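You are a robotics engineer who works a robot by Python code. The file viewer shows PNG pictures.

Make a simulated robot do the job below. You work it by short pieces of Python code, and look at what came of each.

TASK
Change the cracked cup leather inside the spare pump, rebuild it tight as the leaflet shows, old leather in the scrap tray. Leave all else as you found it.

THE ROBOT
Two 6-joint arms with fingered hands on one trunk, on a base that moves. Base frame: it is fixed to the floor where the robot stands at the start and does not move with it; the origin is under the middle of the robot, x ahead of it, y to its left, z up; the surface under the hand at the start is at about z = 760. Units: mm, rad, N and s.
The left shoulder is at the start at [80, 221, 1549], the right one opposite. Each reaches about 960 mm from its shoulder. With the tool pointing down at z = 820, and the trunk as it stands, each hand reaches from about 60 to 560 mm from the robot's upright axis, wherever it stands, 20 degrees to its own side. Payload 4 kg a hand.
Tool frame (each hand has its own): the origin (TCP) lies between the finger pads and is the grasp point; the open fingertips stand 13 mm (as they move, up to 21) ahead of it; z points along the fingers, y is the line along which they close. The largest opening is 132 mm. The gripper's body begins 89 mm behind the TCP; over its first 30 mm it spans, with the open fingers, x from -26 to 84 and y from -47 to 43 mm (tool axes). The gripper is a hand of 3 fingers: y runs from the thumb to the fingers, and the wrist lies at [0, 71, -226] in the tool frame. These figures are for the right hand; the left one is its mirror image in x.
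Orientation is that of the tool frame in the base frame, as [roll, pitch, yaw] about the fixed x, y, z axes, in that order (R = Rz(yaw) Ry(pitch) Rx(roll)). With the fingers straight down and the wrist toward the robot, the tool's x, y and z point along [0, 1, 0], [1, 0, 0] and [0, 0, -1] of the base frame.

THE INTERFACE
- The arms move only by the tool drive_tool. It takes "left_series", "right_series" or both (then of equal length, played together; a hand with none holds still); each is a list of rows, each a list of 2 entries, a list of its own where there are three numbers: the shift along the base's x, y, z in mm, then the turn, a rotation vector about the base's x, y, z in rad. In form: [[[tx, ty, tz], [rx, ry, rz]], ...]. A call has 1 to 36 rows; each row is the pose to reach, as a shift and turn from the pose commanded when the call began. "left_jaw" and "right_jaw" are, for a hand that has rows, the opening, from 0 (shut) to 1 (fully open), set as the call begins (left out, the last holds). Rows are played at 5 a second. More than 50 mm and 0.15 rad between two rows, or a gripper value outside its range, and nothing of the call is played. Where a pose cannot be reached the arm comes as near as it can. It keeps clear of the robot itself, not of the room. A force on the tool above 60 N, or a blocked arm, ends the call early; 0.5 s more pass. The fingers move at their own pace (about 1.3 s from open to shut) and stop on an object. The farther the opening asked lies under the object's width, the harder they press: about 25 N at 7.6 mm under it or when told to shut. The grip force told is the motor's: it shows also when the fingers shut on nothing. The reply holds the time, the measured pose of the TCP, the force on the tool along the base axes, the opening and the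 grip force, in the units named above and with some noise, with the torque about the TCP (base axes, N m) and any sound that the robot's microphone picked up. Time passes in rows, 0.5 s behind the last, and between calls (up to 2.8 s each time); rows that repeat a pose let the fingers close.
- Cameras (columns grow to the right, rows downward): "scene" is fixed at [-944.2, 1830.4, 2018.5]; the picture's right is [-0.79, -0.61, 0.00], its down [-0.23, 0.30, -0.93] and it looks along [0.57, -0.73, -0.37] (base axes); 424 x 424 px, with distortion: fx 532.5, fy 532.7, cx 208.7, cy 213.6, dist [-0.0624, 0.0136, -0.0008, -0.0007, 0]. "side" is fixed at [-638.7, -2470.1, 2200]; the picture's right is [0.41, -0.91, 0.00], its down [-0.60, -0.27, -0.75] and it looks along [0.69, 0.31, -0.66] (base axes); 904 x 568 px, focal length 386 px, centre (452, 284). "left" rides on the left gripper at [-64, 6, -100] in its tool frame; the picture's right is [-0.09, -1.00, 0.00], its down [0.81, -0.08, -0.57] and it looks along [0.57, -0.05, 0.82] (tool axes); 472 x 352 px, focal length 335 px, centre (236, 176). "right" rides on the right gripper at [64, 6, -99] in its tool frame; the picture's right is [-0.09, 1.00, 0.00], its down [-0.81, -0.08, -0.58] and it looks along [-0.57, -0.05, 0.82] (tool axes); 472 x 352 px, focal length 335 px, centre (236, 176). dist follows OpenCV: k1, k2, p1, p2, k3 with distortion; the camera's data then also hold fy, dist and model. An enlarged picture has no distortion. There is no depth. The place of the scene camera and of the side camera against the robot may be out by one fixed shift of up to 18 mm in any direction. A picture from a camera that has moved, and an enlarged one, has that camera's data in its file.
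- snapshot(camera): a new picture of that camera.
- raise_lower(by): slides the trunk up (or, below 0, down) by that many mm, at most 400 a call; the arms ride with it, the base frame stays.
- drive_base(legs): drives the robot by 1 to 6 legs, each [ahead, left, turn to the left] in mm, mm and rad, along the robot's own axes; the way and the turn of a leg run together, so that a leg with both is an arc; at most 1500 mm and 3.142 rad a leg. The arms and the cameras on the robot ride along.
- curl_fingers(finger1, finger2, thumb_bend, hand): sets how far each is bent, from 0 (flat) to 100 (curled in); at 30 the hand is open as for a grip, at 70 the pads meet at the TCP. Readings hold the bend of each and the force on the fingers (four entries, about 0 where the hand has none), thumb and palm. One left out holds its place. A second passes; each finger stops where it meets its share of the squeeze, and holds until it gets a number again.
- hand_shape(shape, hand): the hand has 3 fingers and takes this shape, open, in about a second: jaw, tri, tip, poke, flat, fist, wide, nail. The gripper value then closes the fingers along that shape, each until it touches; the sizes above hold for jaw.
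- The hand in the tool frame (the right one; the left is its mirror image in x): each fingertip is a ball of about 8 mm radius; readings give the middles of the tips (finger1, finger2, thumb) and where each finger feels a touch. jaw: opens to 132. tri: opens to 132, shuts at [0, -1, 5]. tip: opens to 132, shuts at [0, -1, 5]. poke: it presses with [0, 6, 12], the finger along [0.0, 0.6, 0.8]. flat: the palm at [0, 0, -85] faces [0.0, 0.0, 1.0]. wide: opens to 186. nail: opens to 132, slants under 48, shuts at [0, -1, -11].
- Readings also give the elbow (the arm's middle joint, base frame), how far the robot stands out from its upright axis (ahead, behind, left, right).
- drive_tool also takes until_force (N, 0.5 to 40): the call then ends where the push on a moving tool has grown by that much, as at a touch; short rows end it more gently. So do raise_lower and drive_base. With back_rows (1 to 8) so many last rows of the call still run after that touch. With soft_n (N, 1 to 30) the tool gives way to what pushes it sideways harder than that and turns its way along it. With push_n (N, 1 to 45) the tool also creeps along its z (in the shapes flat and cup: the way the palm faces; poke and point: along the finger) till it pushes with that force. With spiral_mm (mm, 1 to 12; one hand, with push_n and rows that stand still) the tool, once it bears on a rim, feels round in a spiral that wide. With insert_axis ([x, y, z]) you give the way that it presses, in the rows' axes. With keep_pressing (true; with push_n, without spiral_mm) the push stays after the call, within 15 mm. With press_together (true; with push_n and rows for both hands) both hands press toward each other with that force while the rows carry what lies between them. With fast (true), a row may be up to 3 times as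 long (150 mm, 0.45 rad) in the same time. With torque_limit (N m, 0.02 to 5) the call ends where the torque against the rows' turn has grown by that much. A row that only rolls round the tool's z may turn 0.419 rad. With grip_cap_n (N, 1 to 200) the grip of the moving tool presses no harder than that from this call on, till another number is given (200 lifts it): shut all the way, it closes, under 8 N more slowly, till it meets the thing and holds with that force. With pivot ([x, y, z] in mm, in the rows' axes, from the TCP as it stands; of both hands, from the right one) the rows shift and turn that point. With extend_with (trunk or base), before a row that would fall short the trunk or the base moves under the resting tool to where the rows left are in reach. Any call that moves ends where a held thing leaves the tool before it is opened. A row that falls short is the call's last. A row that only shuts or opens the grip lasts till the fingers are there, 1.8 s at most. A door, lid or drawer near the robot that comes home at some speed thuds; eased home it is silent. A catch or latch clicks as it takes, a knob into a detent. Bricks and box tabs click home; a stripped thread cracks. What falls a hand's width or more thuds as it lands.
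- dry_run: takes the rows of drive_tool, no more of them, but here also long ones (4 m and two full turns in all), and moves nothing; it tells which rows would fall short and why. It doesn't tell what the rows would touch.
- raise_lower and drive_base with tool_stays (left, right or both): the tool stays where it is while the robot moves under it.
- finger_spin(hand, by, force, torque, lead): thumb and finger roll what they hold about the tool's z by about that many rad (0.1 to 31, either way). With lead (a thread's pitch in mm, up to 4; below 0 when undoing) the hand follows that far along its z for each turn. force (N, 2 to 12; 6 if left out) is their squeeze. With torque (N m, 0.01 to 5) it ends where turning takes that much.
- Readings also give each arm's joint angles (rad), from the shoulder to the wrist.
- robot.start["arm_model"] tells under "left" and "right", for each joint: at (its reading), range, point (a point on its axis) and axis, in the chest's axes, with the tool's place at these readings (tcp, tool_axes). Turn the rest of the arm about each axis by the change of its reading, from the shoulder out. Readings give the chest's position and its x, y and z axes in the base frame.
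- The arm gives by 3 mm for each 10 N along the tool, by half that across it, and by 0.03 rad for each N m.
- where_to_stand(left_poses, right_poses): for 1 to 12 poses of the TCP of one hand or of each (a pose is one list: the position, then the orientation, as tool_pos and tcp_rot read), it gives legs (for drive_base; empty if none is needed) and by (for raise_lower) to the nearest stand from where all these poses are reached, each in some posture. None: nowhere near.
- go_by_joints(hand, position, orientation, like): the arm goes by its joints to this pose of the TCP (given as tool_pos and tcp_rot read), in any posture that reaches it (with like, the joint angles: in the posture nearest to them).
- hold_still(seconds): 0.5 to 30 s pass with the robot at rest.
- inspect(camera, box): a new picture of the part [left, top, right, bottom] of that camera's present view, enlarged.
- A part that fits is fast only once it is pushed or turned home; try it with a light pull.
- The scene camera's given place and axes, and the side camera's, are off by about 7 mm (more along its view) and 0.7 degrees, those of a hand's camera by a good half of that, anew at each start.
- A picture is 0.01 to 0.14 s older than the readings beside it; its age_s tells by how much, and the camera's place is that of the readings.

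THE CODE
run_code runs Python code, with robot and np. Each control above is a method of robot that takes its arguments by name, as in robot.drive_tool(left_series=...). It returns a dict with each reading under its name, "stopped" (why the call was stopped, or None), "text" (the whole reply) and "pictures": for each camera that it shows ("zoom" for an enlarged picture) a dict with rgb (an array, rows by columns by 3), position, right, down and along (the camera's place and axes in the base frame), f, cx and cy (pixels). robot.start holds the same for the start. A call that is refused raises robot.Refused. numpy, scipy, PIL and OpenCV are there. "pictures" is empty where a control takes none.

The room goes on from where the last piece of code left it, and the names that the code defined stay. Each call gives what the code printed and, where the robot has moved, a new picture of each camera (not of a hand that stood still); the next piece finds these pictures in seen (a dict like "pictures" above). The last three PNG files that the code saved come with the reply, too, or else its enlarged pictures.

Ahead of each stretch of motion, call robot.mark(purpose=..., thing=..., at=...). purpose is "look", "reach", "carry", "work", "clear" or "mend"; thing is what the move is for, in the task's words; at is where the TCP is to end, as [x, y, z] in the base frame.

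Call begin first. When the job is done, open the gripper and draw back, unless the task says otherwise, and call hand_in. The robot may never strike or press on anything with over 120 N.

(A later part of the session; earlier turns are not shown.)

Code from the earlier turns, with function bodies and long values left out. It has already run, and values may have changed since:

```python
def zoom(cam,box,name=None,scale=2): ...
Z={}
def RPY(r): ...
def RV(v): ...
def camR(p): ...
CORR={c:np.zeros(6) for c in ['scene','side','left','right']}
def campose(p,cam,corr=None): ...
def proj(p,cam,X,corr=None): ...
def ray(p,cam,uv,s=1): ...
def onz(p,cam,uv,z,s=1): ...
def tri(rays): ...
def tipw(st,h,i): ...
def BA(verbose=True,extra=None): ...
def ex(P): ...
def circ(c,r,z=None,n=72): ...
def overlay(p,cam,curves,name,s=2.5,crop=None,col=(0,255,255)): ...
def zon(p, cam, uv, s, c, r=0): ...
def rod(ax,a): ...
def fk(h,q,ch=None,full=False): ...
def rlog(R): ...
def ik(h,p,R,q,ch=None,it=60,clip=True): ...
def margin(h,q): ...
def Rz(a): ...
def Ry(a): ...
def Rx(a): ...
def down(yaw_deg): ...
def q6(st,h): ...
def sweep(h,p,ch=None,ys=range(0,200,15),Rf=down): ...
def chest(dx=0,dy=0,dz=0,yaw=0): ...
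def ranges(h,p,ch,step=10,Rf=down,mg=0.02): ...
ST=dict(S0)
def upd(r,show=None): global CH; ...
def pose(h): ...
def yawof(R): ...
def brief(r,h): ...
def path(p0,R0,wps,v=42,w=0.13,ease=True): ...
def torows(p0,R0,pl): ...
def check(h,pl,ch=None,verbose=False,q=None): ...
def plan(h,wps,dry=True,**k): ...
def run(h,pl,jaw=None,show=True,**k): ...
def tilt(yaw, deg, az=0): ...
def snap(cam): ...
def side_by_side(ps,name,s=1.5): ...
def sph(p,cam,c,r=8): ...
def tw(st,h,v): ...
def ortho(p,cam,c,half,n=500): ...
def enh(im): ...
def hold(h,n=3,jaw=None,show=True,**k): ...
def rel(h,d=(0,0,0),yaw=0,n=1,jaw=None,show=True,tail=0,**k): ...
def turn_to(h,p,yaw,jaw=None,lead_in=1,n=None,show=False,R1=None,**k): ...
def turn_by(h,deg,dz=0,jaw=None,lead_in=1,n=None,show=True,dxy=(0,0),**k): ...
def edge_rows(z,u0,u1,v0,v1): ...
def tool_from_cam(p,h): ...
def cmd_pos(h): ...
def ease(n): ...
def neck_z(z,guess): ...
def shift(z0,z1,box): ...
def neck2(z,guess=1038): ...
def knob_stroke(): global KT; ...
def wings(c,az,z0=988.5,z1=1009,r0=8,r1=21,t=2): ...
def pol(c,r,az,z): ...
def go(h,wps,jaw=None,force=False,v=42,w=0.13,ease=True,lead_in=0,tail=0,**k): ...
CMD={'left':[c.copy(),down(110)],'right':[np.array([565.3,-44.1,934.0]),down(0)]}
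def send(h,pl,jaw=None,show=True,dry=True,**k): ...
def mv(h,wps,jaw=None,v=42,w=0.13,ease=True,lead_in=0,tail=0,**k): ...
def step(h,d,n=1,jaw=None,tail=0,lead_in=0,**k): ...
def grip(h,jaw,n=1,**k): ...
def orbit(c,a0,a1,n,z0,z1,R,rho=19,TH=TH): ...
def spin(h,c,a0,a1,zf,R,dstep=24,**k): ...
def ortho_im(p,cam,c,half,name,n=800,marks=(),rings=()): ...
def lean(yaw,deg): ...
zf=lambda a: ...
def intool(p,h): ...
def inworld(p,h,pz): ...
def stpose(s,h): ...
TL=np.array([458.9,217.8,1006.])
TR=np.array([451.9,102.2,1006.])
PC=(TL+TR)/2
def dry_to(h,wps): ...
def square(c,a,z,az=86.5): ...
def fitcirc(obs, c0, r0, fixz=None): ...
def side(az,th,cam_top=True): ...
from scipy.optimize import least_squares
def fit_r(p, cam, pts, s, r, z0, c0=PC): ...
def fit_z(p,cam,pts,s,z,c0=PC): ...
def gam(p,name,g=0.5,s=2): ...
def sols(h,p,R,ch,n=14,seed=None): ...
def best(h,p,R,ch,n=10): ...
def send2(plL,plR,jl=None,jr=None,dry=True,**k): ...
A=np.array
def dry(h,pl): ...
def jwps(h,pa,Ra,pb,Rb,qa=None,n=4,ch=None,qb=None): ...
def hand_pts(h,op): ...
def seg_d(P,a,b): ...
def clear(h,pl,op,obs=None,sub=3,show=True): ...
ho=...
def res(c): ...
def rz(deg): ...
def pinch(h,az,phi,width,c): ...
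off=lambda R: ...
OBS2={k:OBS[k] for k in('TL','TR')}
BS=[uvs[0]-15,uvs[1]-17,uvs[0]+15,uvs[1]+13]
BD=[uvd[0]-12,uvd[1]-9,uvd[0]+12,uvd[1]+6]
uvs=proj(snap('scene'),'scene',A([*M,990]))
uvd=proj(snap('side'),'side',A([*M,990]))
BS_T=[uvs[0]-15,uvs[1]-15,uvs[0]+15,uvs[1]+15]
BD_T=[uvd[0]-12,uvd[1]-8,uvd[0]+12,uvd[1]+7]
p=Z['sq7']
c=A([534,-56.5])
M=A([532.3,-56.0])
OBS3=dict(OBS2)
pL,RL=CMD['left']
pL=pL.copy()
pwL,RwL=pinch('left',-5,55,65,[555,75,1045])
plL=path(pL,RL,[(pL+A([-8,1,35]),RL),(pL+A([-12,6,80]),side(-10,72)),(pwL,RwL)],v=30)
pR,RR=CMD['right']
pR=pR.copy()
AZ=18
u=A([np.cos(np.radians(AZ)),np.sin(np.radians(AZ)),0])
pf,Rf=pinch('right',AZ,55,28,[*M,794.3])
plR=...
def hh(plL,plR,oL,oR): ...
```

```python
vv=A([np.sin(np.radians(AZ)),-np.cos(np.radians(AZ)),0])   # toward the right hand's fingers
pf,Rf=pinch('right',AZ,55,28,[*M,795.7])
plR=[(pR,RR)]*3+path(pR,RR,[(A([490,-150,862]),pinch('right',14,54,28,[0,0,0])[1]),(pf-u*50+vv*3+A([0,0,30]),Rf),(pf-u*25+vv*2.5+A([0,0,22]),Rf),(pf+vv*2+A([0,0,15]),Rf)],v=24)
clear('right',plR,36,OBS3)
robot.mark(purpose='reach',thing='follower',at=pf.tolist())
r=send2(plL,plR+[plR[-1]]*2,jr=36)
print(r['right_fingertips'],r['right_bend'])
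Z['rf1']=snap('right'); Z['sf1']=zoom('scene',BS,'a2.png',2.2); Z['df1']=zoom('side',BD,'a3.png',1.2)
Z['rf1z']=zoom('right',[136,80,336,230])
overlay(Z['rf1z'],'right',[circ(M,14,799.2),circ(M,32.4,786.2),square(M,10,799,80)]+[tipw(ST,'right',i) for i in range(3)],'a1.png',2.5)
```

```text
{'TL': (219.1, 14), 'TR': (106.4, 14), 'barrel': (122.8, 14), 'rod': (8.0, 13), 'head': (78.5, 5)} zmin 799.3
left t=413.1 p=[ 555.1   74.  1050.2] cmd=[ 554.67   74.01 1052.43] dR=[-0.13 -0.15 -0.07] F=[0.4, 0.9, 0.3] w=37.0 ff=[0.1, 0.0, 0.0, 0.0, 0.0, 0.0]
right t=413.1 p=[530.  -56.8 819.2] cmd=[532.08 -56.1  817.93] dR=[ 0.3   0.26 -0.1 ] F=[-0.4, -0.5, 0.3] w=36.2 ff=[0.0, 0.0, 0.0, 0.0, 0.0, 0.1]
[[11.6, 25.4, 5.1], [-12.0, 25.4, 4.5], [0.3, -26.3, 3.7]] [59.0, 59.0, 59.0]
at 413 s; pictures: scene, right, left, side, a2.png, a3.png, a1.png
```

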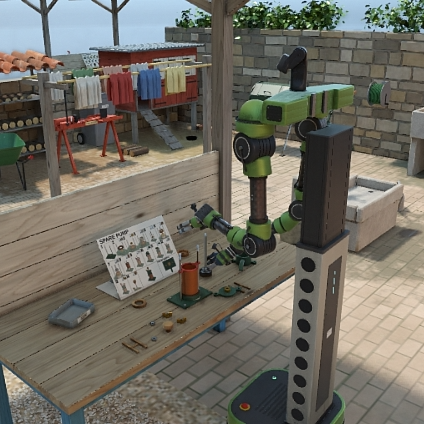

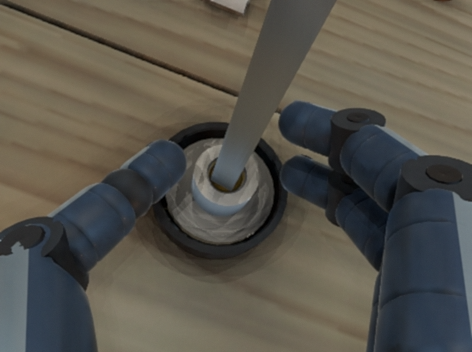

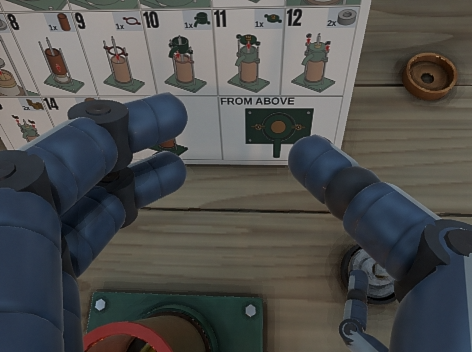

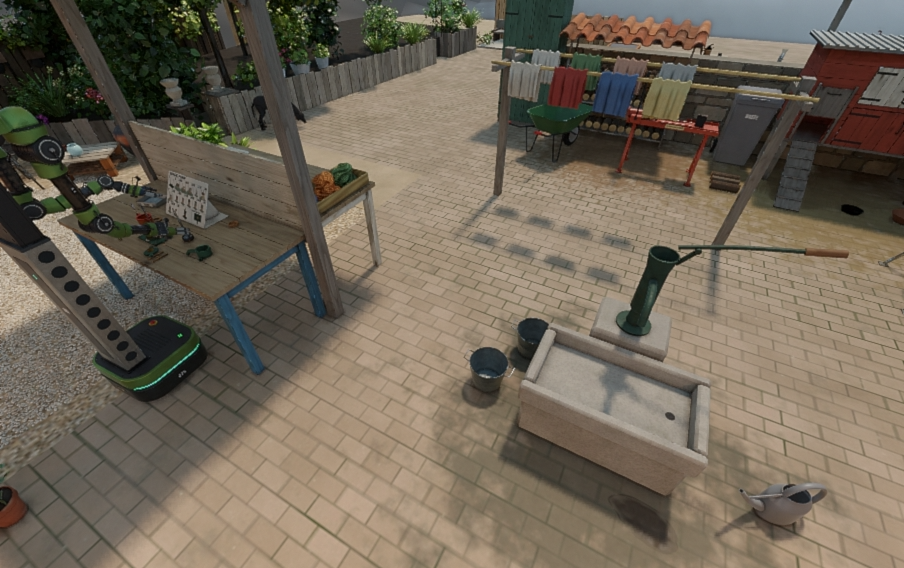

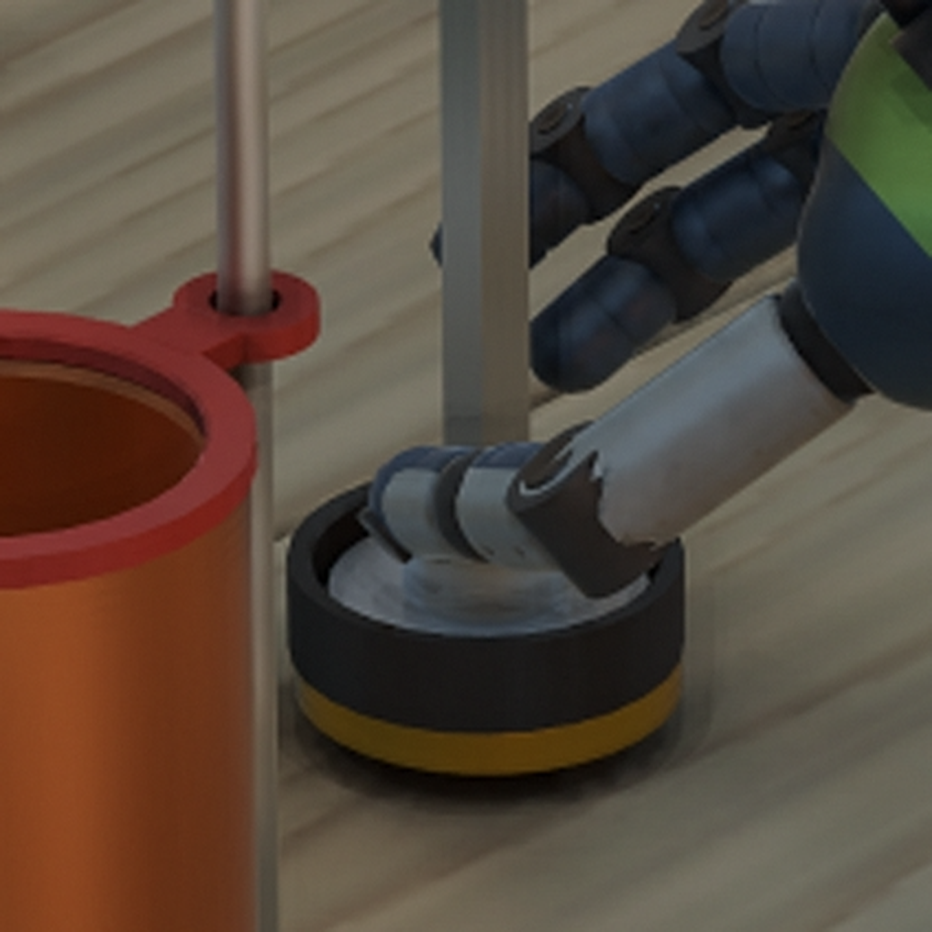

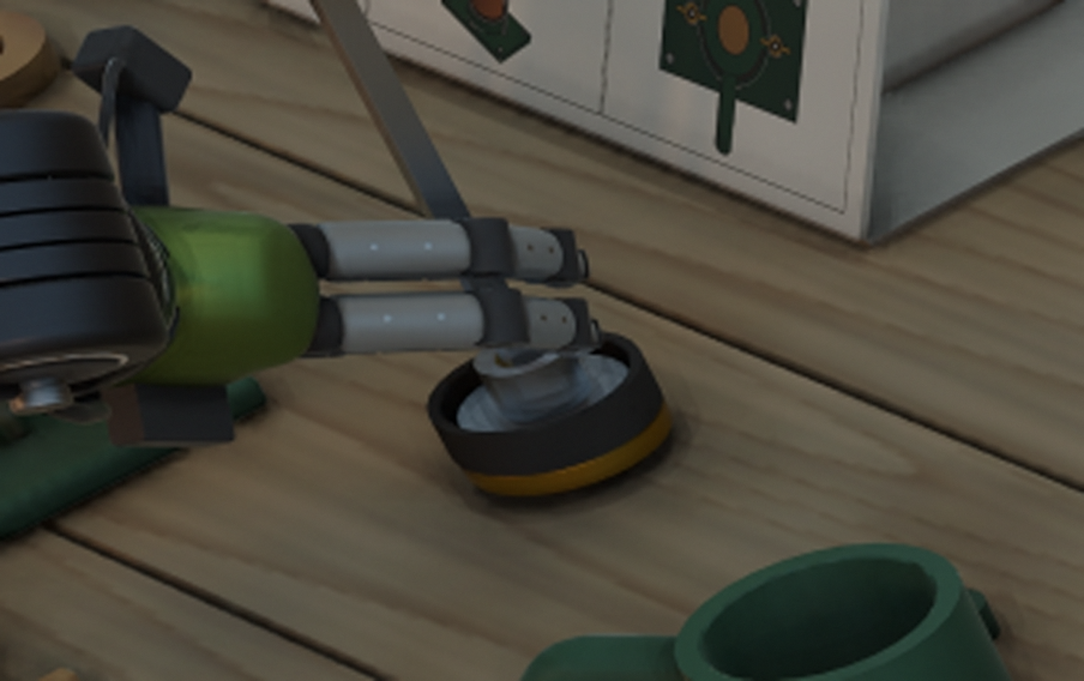

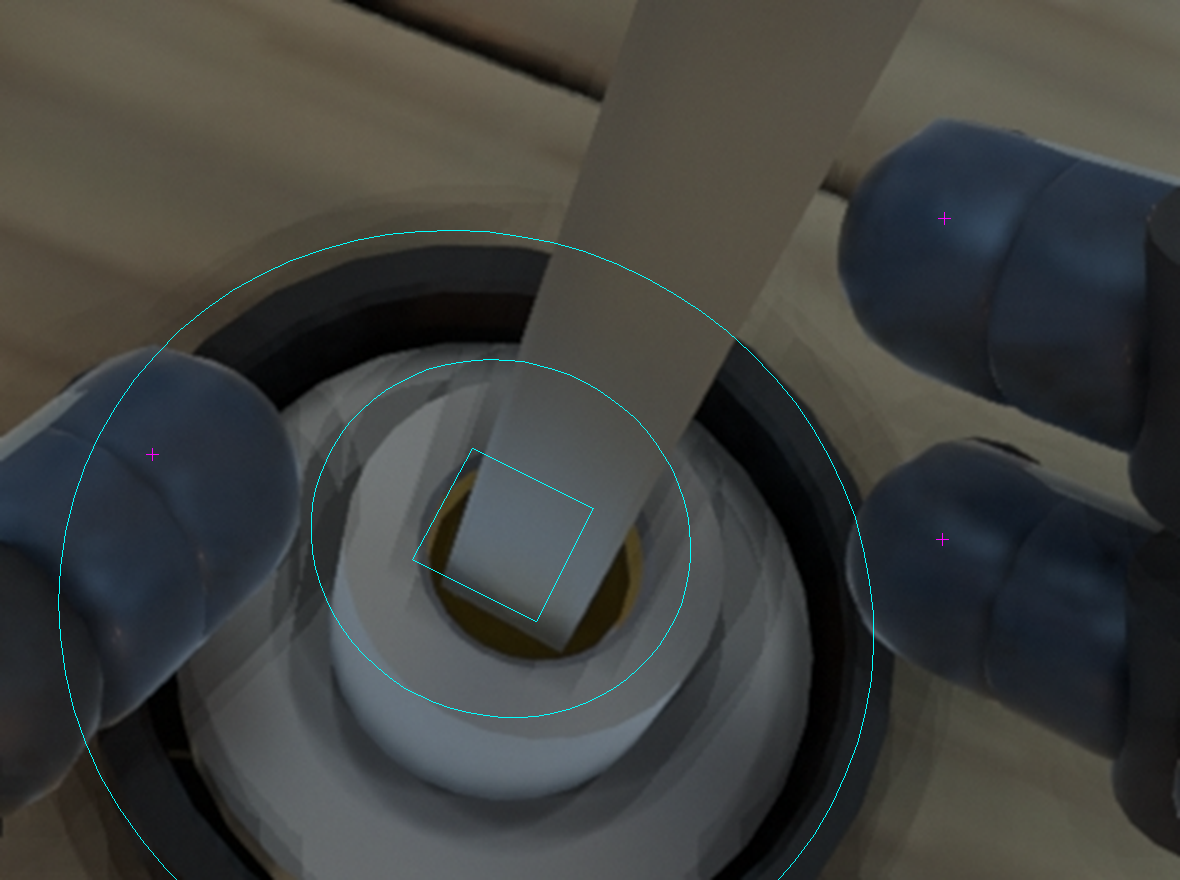

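```python
TIPS_R1=[[11.9,59.6,4.9],[-12.2,59.8,4.9],[0.1,-60.3,4.0]]; TIPS_F1=[[12,25.6,5.0],[-12,25.6,5.0],[0,-26.5,3.9]]
def res(c):
    CORR['right']=c; e=[]; p=Z['rh1z']
    d_=c[6:8] if len(c)>6 else 0
    for uv,X in(((338,99),[*TL[:2],1006]),((1003,985),[*TR[:2],1006])): e+=list(((onz(p,'right',uv,X[2],3)-A(X))[:2]-d_)/0.4)
    e+=[(np.linalg.norm(onz(p,'right',uv,969,3)[:2]-PC[:2]-A([0.4,0.2])-d_)-41)/1.2 for uv in ho]
    e+=list((onz(Z['rh1'],'right',(135,121),769.3,2.5)[:2]-A([346,346])-d_)/2)
    for uv,i in(((994,290),0),((966,422),1),((192,424),2)):
        o,d=ray(intool(Z['rh1'],'right'),'right',uv,2.5); e+=list(np.cross(d,A(TIPS_R1[i])-o)/0.8)
    for uv,i in(((967,249),0),((963,556),1),((177,472),2)):
        o,d=ray(intool(Z['rf1z'],'right'),'right',uv,2.5); e+=list(np.cross(d,A(TIPS_F1[i])-o)/0.5)
    e+=list((onz(Z['rf1z'],'right',(533,563),799.2,2.5)[:2]-A([531.5,-55.6]))/1.2)
    e+=list(c[:3]/3)+list(c[3:6]/0.005)+list(d_/1.0)
    return A(e)
_cp=campose
def campose(p,cam,corr=None):
    c=CORR[cam] if corr is None else corr
    R=camR(p); return np.array(p['position'])+R@c[:3], R@RV(c[3:6])
o=least_squares(res,np.r_[CORR['right'][:6],0,0]); CORR['right']=o.x[:6].copy()
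print(o.x*A([1,1,1,1000,1000,1000,1,1]), np.round(o.fun,1))
pw=inworld(Z['rf1z'],'right',CMD['right'])
sl=[(338,560),(365,450),(470,385),(690,470),(722,570),(690,680),(560,743),(420,715)]
print('sleeve centre in cmd frame',onz(pw,'right',(533,563),799.2-1,2.5),onz(pw,'right',(533,563),799.2,2.5))
print('meas frame',onz(Z['rf1z'],'right',(533,563),799.2,2.5))
```

```text
[ 1.01  0.62 -5.61 -1.73  2.31  0.55 -0.51  1.31] [-0.6  1.2  0.1  0.1 -0.6 -0.8 -0.5 -0.4  0.2 -0.2  0.   0.4  0.4  0.3 -0.4 -0.3 -0.3  0.5 -0.1  1.2 -0.6 -0.4 -0.3 -0.2 -0.5  0.3 -0.1 -0.5  1.1 -0.4 -0.2
 -0.7 -0.   1.5 -1.2  0.5 -0.4 -1.4  0.3  0.2 -1.9 -0.3  0.5  0.1 -0.5  1.3]
sleeve centre in cmd frame [534.15 -56.45 798.2 ] [533.74 -56.39 799.2 ]
meas frame [530.99 -57.28 799.2 ]
at 413 s; pictures: none, as the robot has not moved
```

```python
pf,Rf=pinch('right',AZ,55,28,[533.9,-56.4,794.5])
p0=CMD['right'][0].copy()
pl=[(p0+(pf-p0)*A([min(1,f*1.6),min(1,f*1.6),f]),Rf) for f in (0.2,0.45,0.7,0.9,1,1)]
r=send('right',pl,grip_cap_n=10)
r=upd(robot.curl_fingers(finger2=70,thumb_bend=70,hand='right'))
for k in ('right_tool_pos','right_contact_force','right_bend','right_finger forces','right_fingertips','right_touch','right_grip_width','right_gripper_force'): print(k,r.get(k))
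print([tipw(ST,'right',i).round(1) for i in range(3)])
Z['rf2']=snap('right'); Z['sf2']=zoom('scene',BS,'a2.png',2.2); Z['df2']=zoom('side',BD,'a3.png',1.2)
Z['rf2z']=zoom('right',[136,80,336,230],'a1.png',2.5)
```

```text
t=414.8 p=[529.9 -54.1 803.9] cmd=[533.06 -54.6  801.73] yaw=-72.0 dR=[0.51 0.21 0.03] F=[-0.6, -2.6, 3.9] Fm=None T=[0.04, 0.02, 0.04] w=35.7 ff=[0.0, 0.4, 0.0, 0.0, 4.6, 0.1]  
right_tool_pos [531.8, -55.0, 803.3]
right_contact_force [-1.8, -0.5, 2.8]
right_bend [59.0, 63.0, 67.0]
right_finger forces [0.1, 2.7, 0.0, 0.0, 4.7, 0.1]
right_fingertips [[11.6, 25.4, 5.1], [-12.5, 17.5, 8.1], [0.1, -19.9, 7.6]]
right_touch [None, [-9.7, 11.7, 7.8], [-2.8, -16.0, 12.3]]
right_grip_width 32.4
right_gripper_force 4.3
[array([549.2, -73.4, 816.1]), array([537.7, -74.9, 793.4]), array([532.1, -35.8, 794.1])]
at 416 s; pictures: scene, right, side, a2.png, a3.png, a1.png
```

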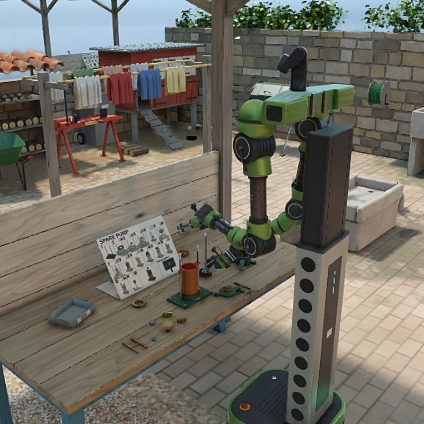

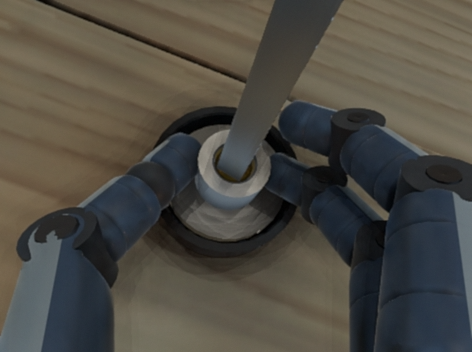

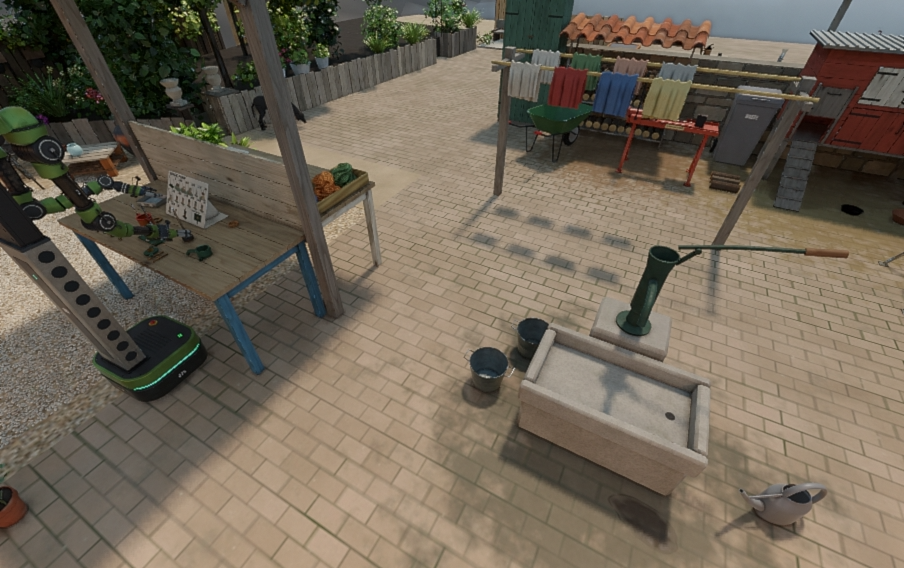

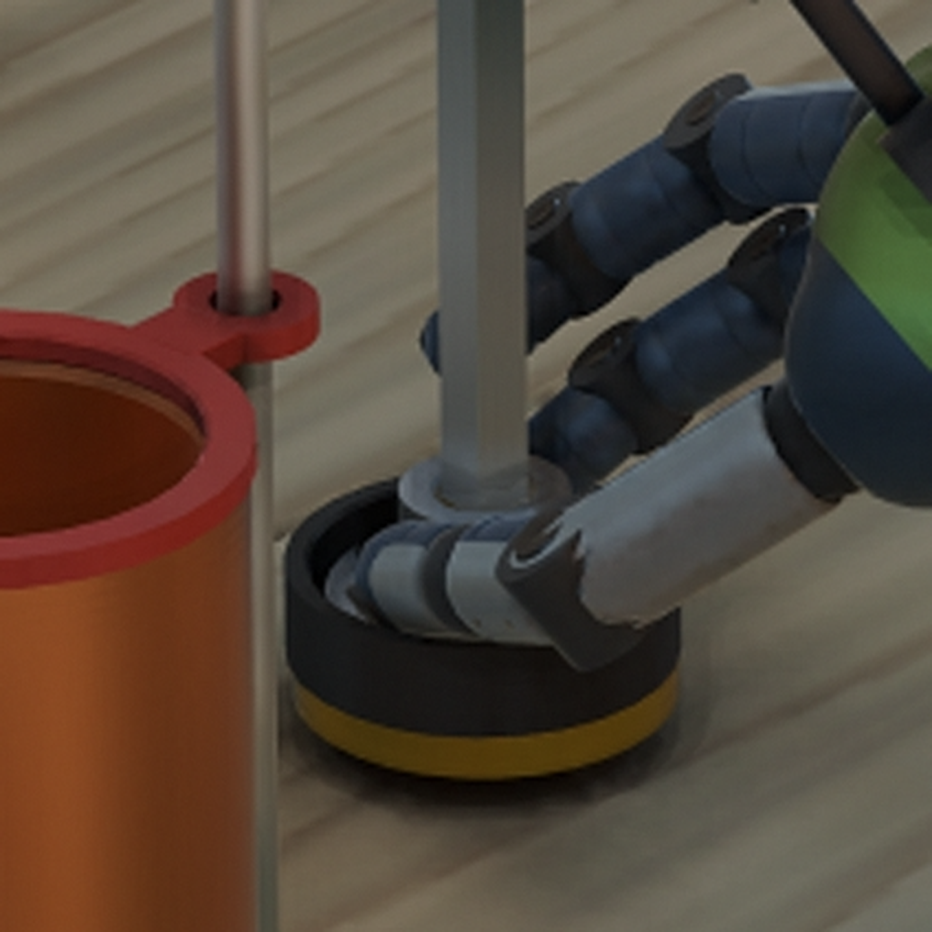

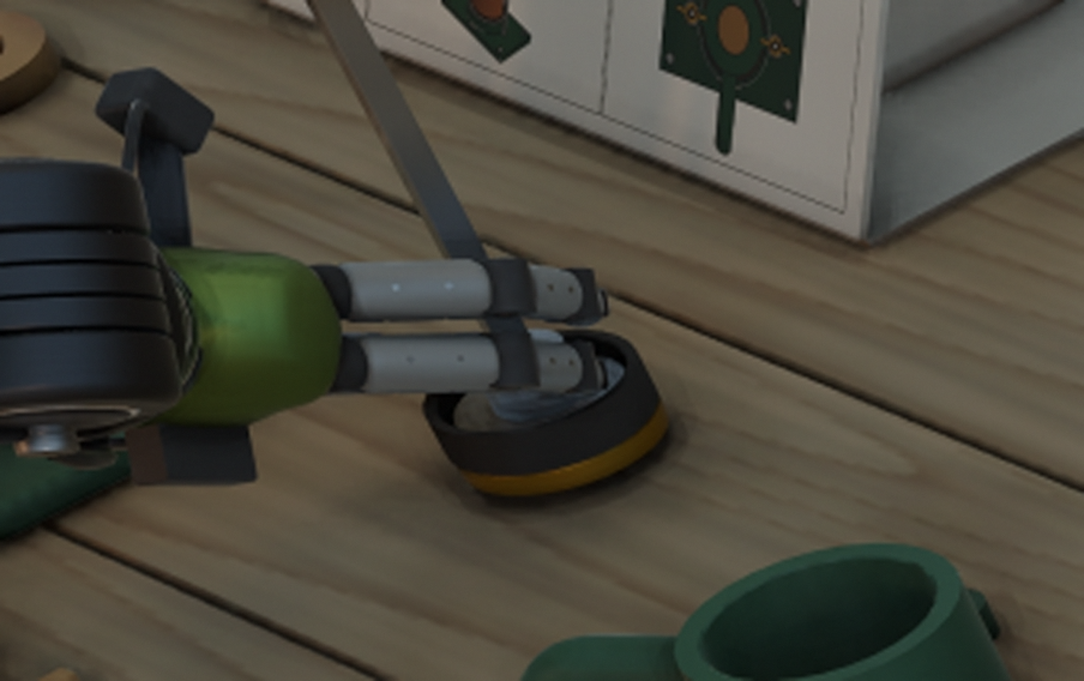

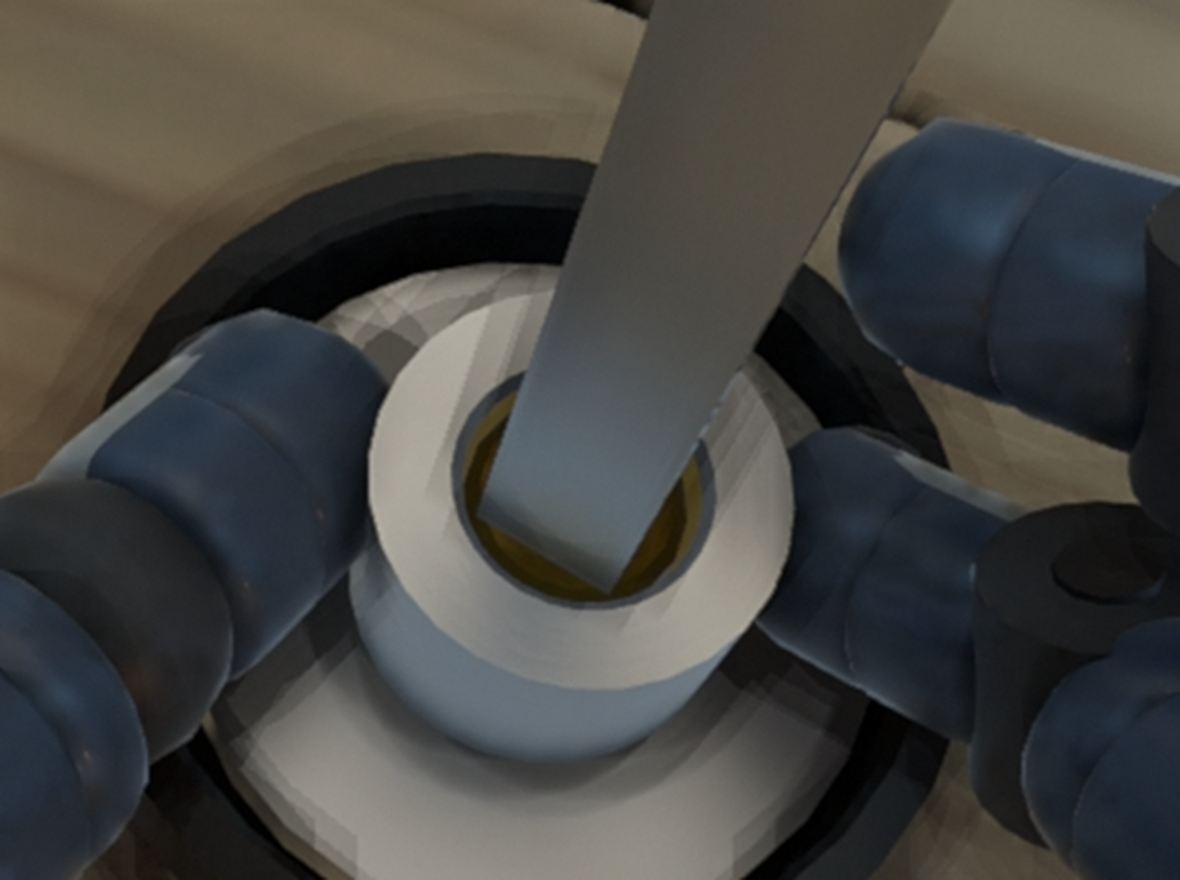

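```python
def rep(h,r=None):
    r=r or ST
    print({k:r.get(h+'_'+k) for k in('bend','finger forces','fingertips','touch','gripper_force')})
robot.mark(purpose='work',thing='follower',at=(pf+A([0,0,235])).tolist())
r=step('right',[0,0,1.5],n=2,tail=2,grip_cap_n=20); rep('right',r)
Z['rf3z']=zoom('right',[136,80,336,230],'a1.png',2.5); Z['sf3']=zoom('scene',BS,'a2.png',2.2)
```

```text
t=417.0 p=[531.5 -54.5 803.7] cmd=[533.06 -54.6  803.23] yaw=-72.0 dR=[0.34 0.14 0.03] F=[-2.0, -1.1, 0.3] Fm=[-0.61, -0.99, 0.11] T=[0.03, 0.0, 0.0] w=32.0 ff=[0.0, 3.0, 0.0, 0.1, 2.8, 0.1]  
{'bend': [59.0, 63.0, 68.0], 'finger forces': [0.0, 3.0, 0.0, 0.1, 2.8, 0.1], 'fingertips': [[11.6, 25.4, 5.1], [-12.5, 17.5, 8.1], [0.5, -18.9, 7.8]], 'touch': [None, [-10.8, 12.1, 7.5], [-2.5, -13.4, 9.7]], 'gripper_force': 3.0}
at 417 s; pictures: scene, side, a1.png, a2.png
```

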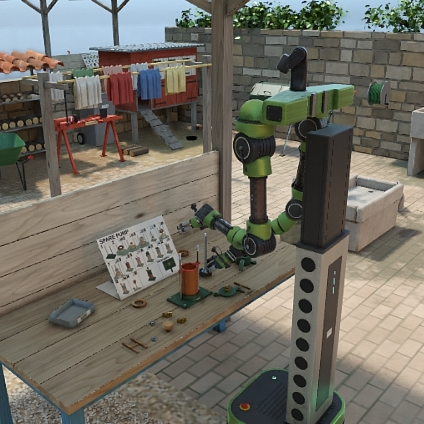

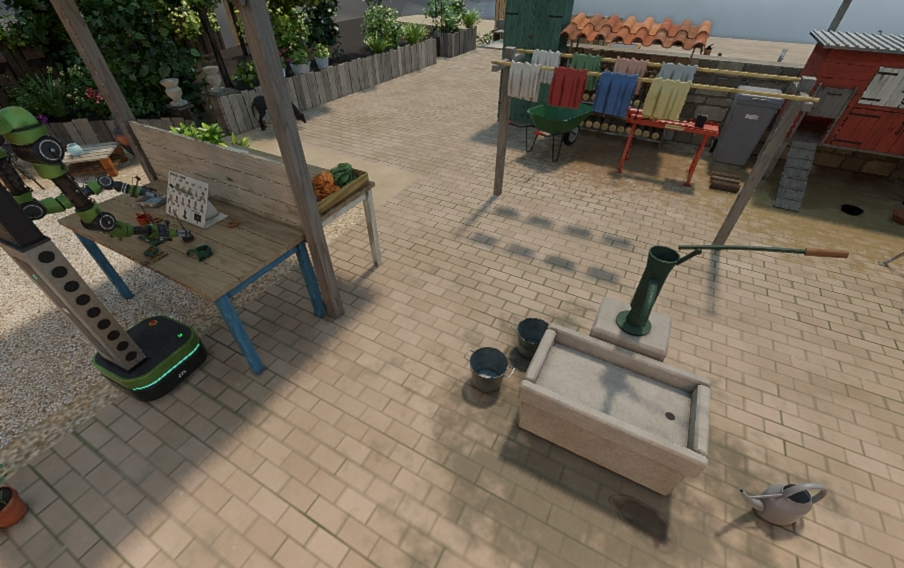

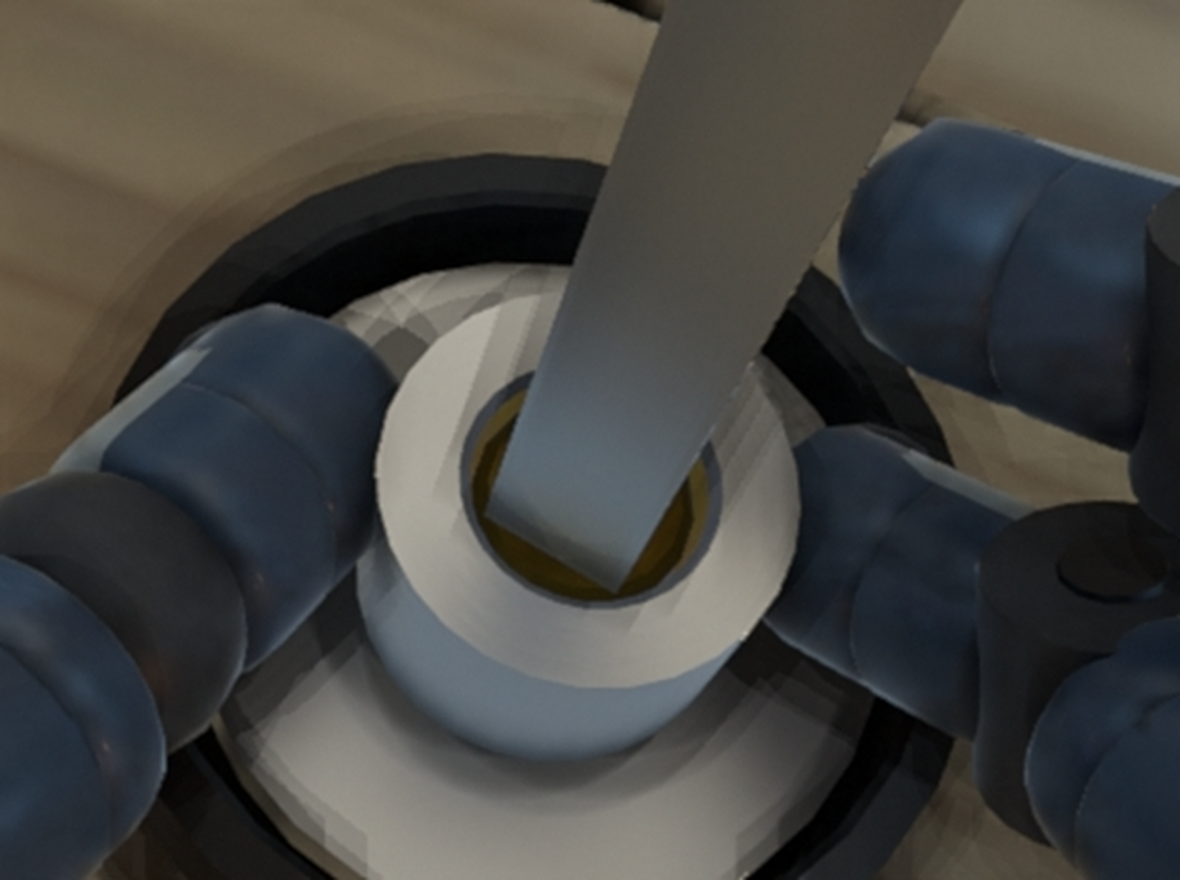

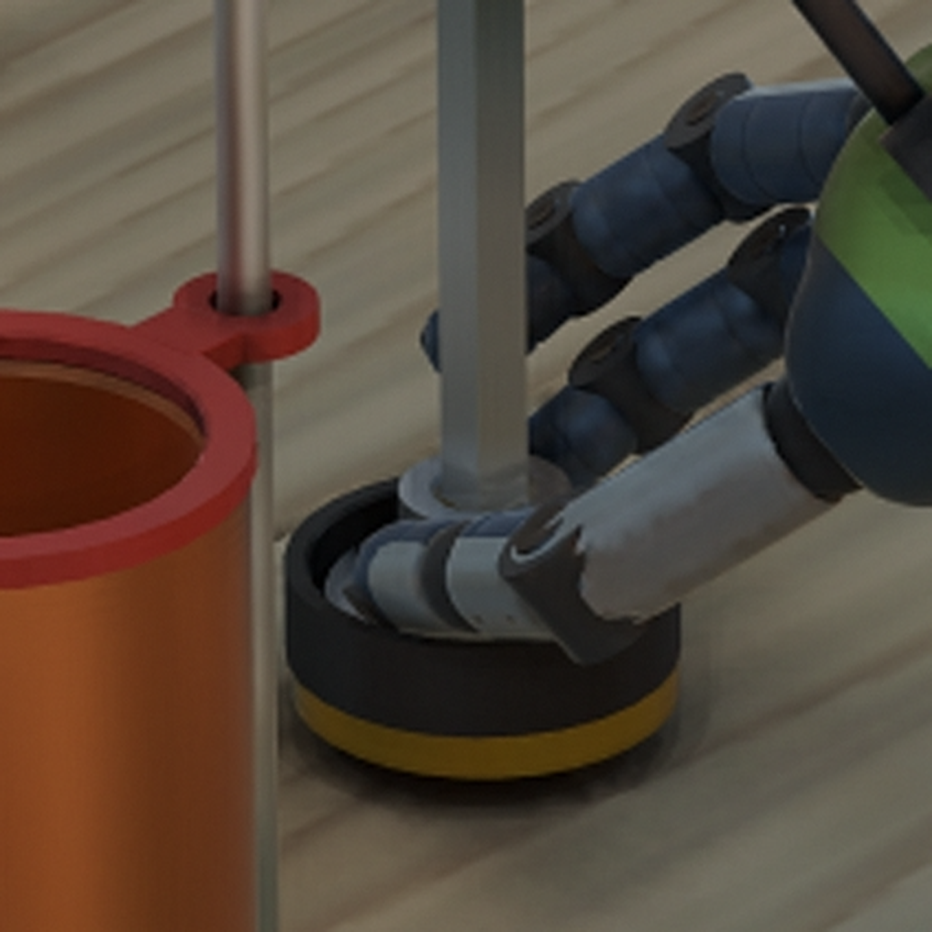

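```python
r=upd(robot.curl_fingers(finger2=76,thumb_bend=76,hand='right')); rep('right',r); print(r['right_tool_pos'],r['right_contact_force'],r.get('right_mean force'))
Z['rf4z']=zoom('right',[136,80,336,230],'a1.png',2.5); Z['sf4']=zoom('scene',BS,'a2.png',2.2)
```

```text
{'bend': [59.0, 61.0, 70.0], 'finger forces': [0.1, 11.2, 0.0, 0.0, 11.8, 0.0], 'fingertips': [[11.6, 25.4, 5.1], [-12.2, 21.5, 8.9], [-0.6, -14.4, 6.3]], 'touch': [None, [-9.9, 16.6, 7.1], [-1.1, -9.0, 7.8]], 'gripper_force': 11.8}
[529.7, -53.3, 803.3] [-0.6, 0.2, -3.8] [-0.4, 0.47, -2.1]
at 418 s; pictures: scene, right, side, a1.png, a2.png
```

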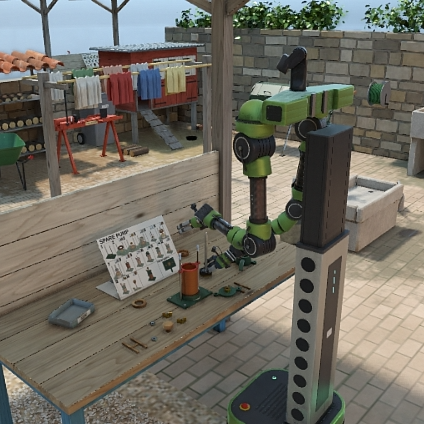

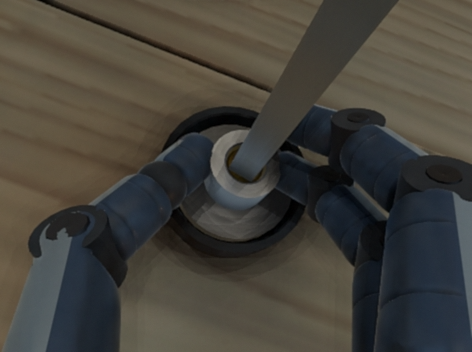

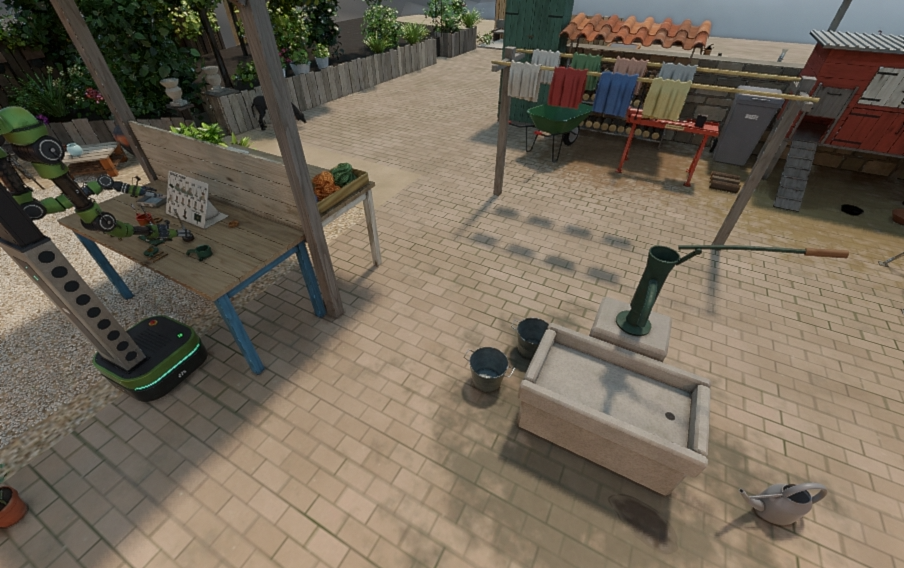

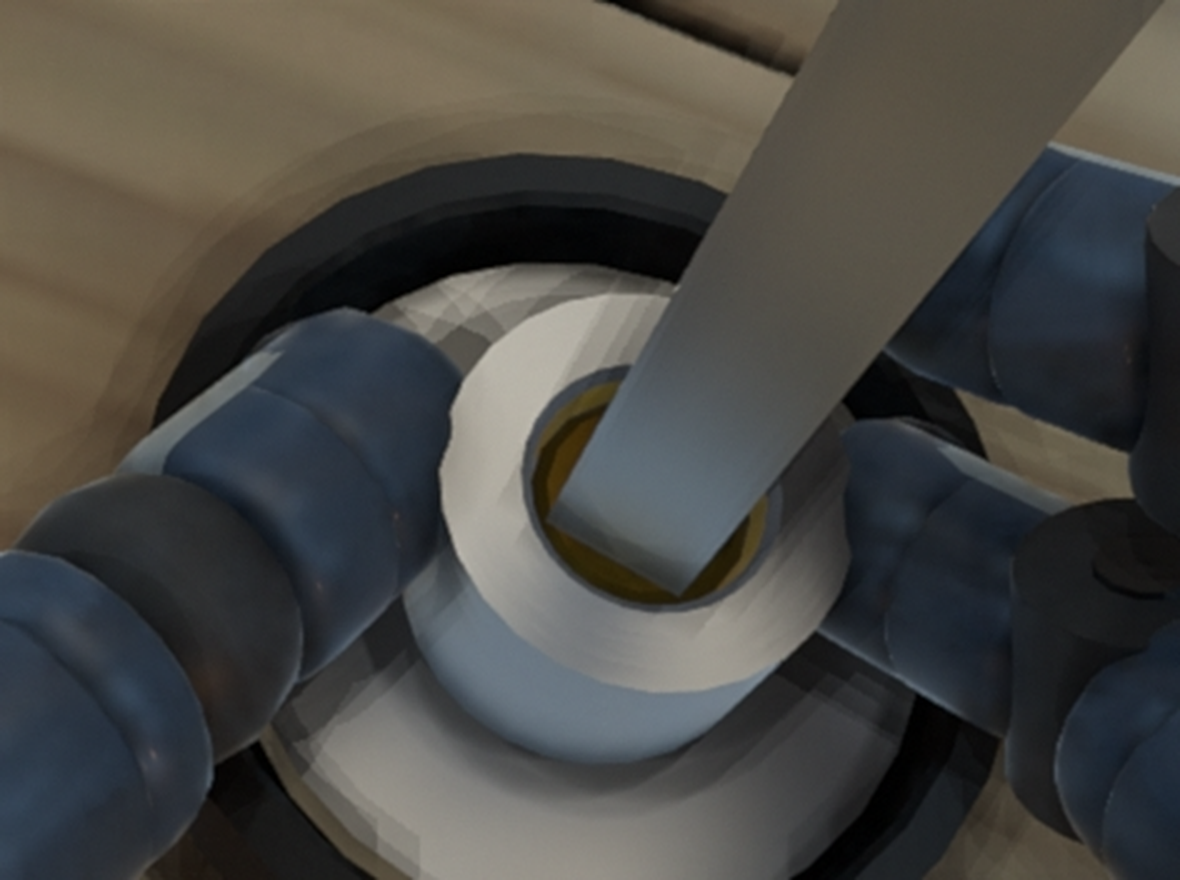

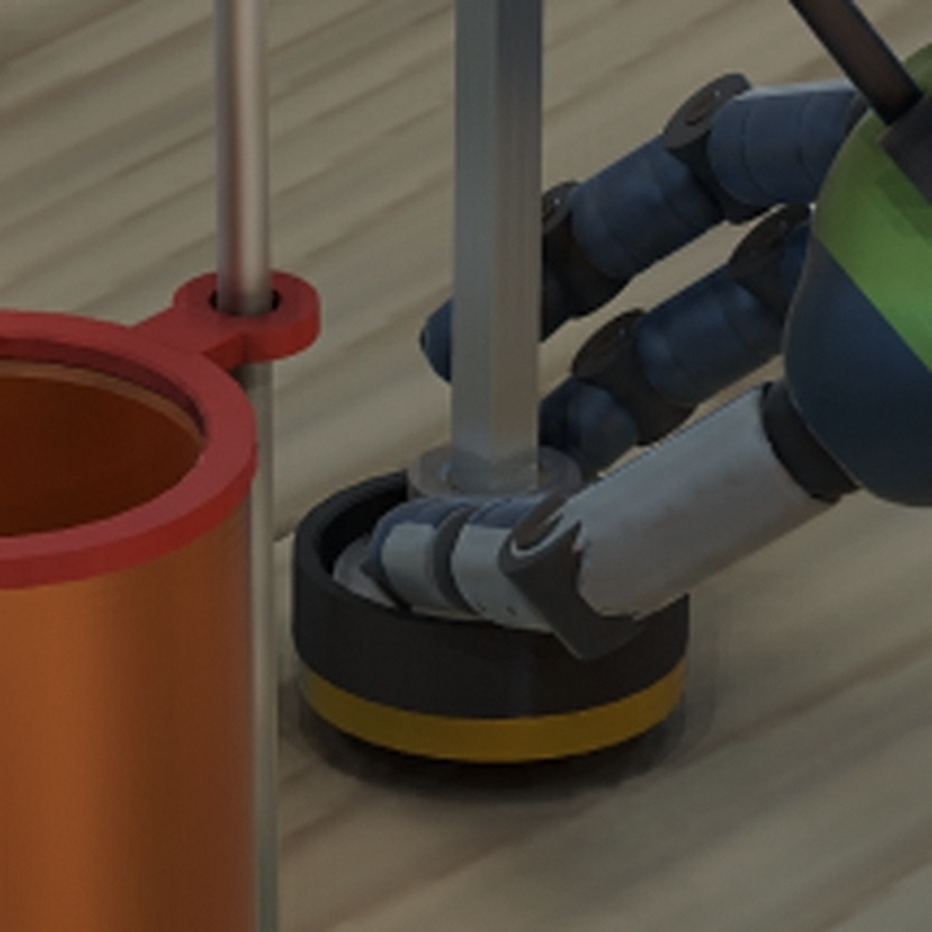

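```python
Z['sf4t']=zoom('scene',BS_T,'a2.png',2.2); Z['df4t']=zoom('side',BD_T,'a3.png',1.2); Z['df4']=zoom('side',BD,'a1.png',1.2)
```

```text
at 418 s; pictures: a2.png, a3.png, a1.png
```

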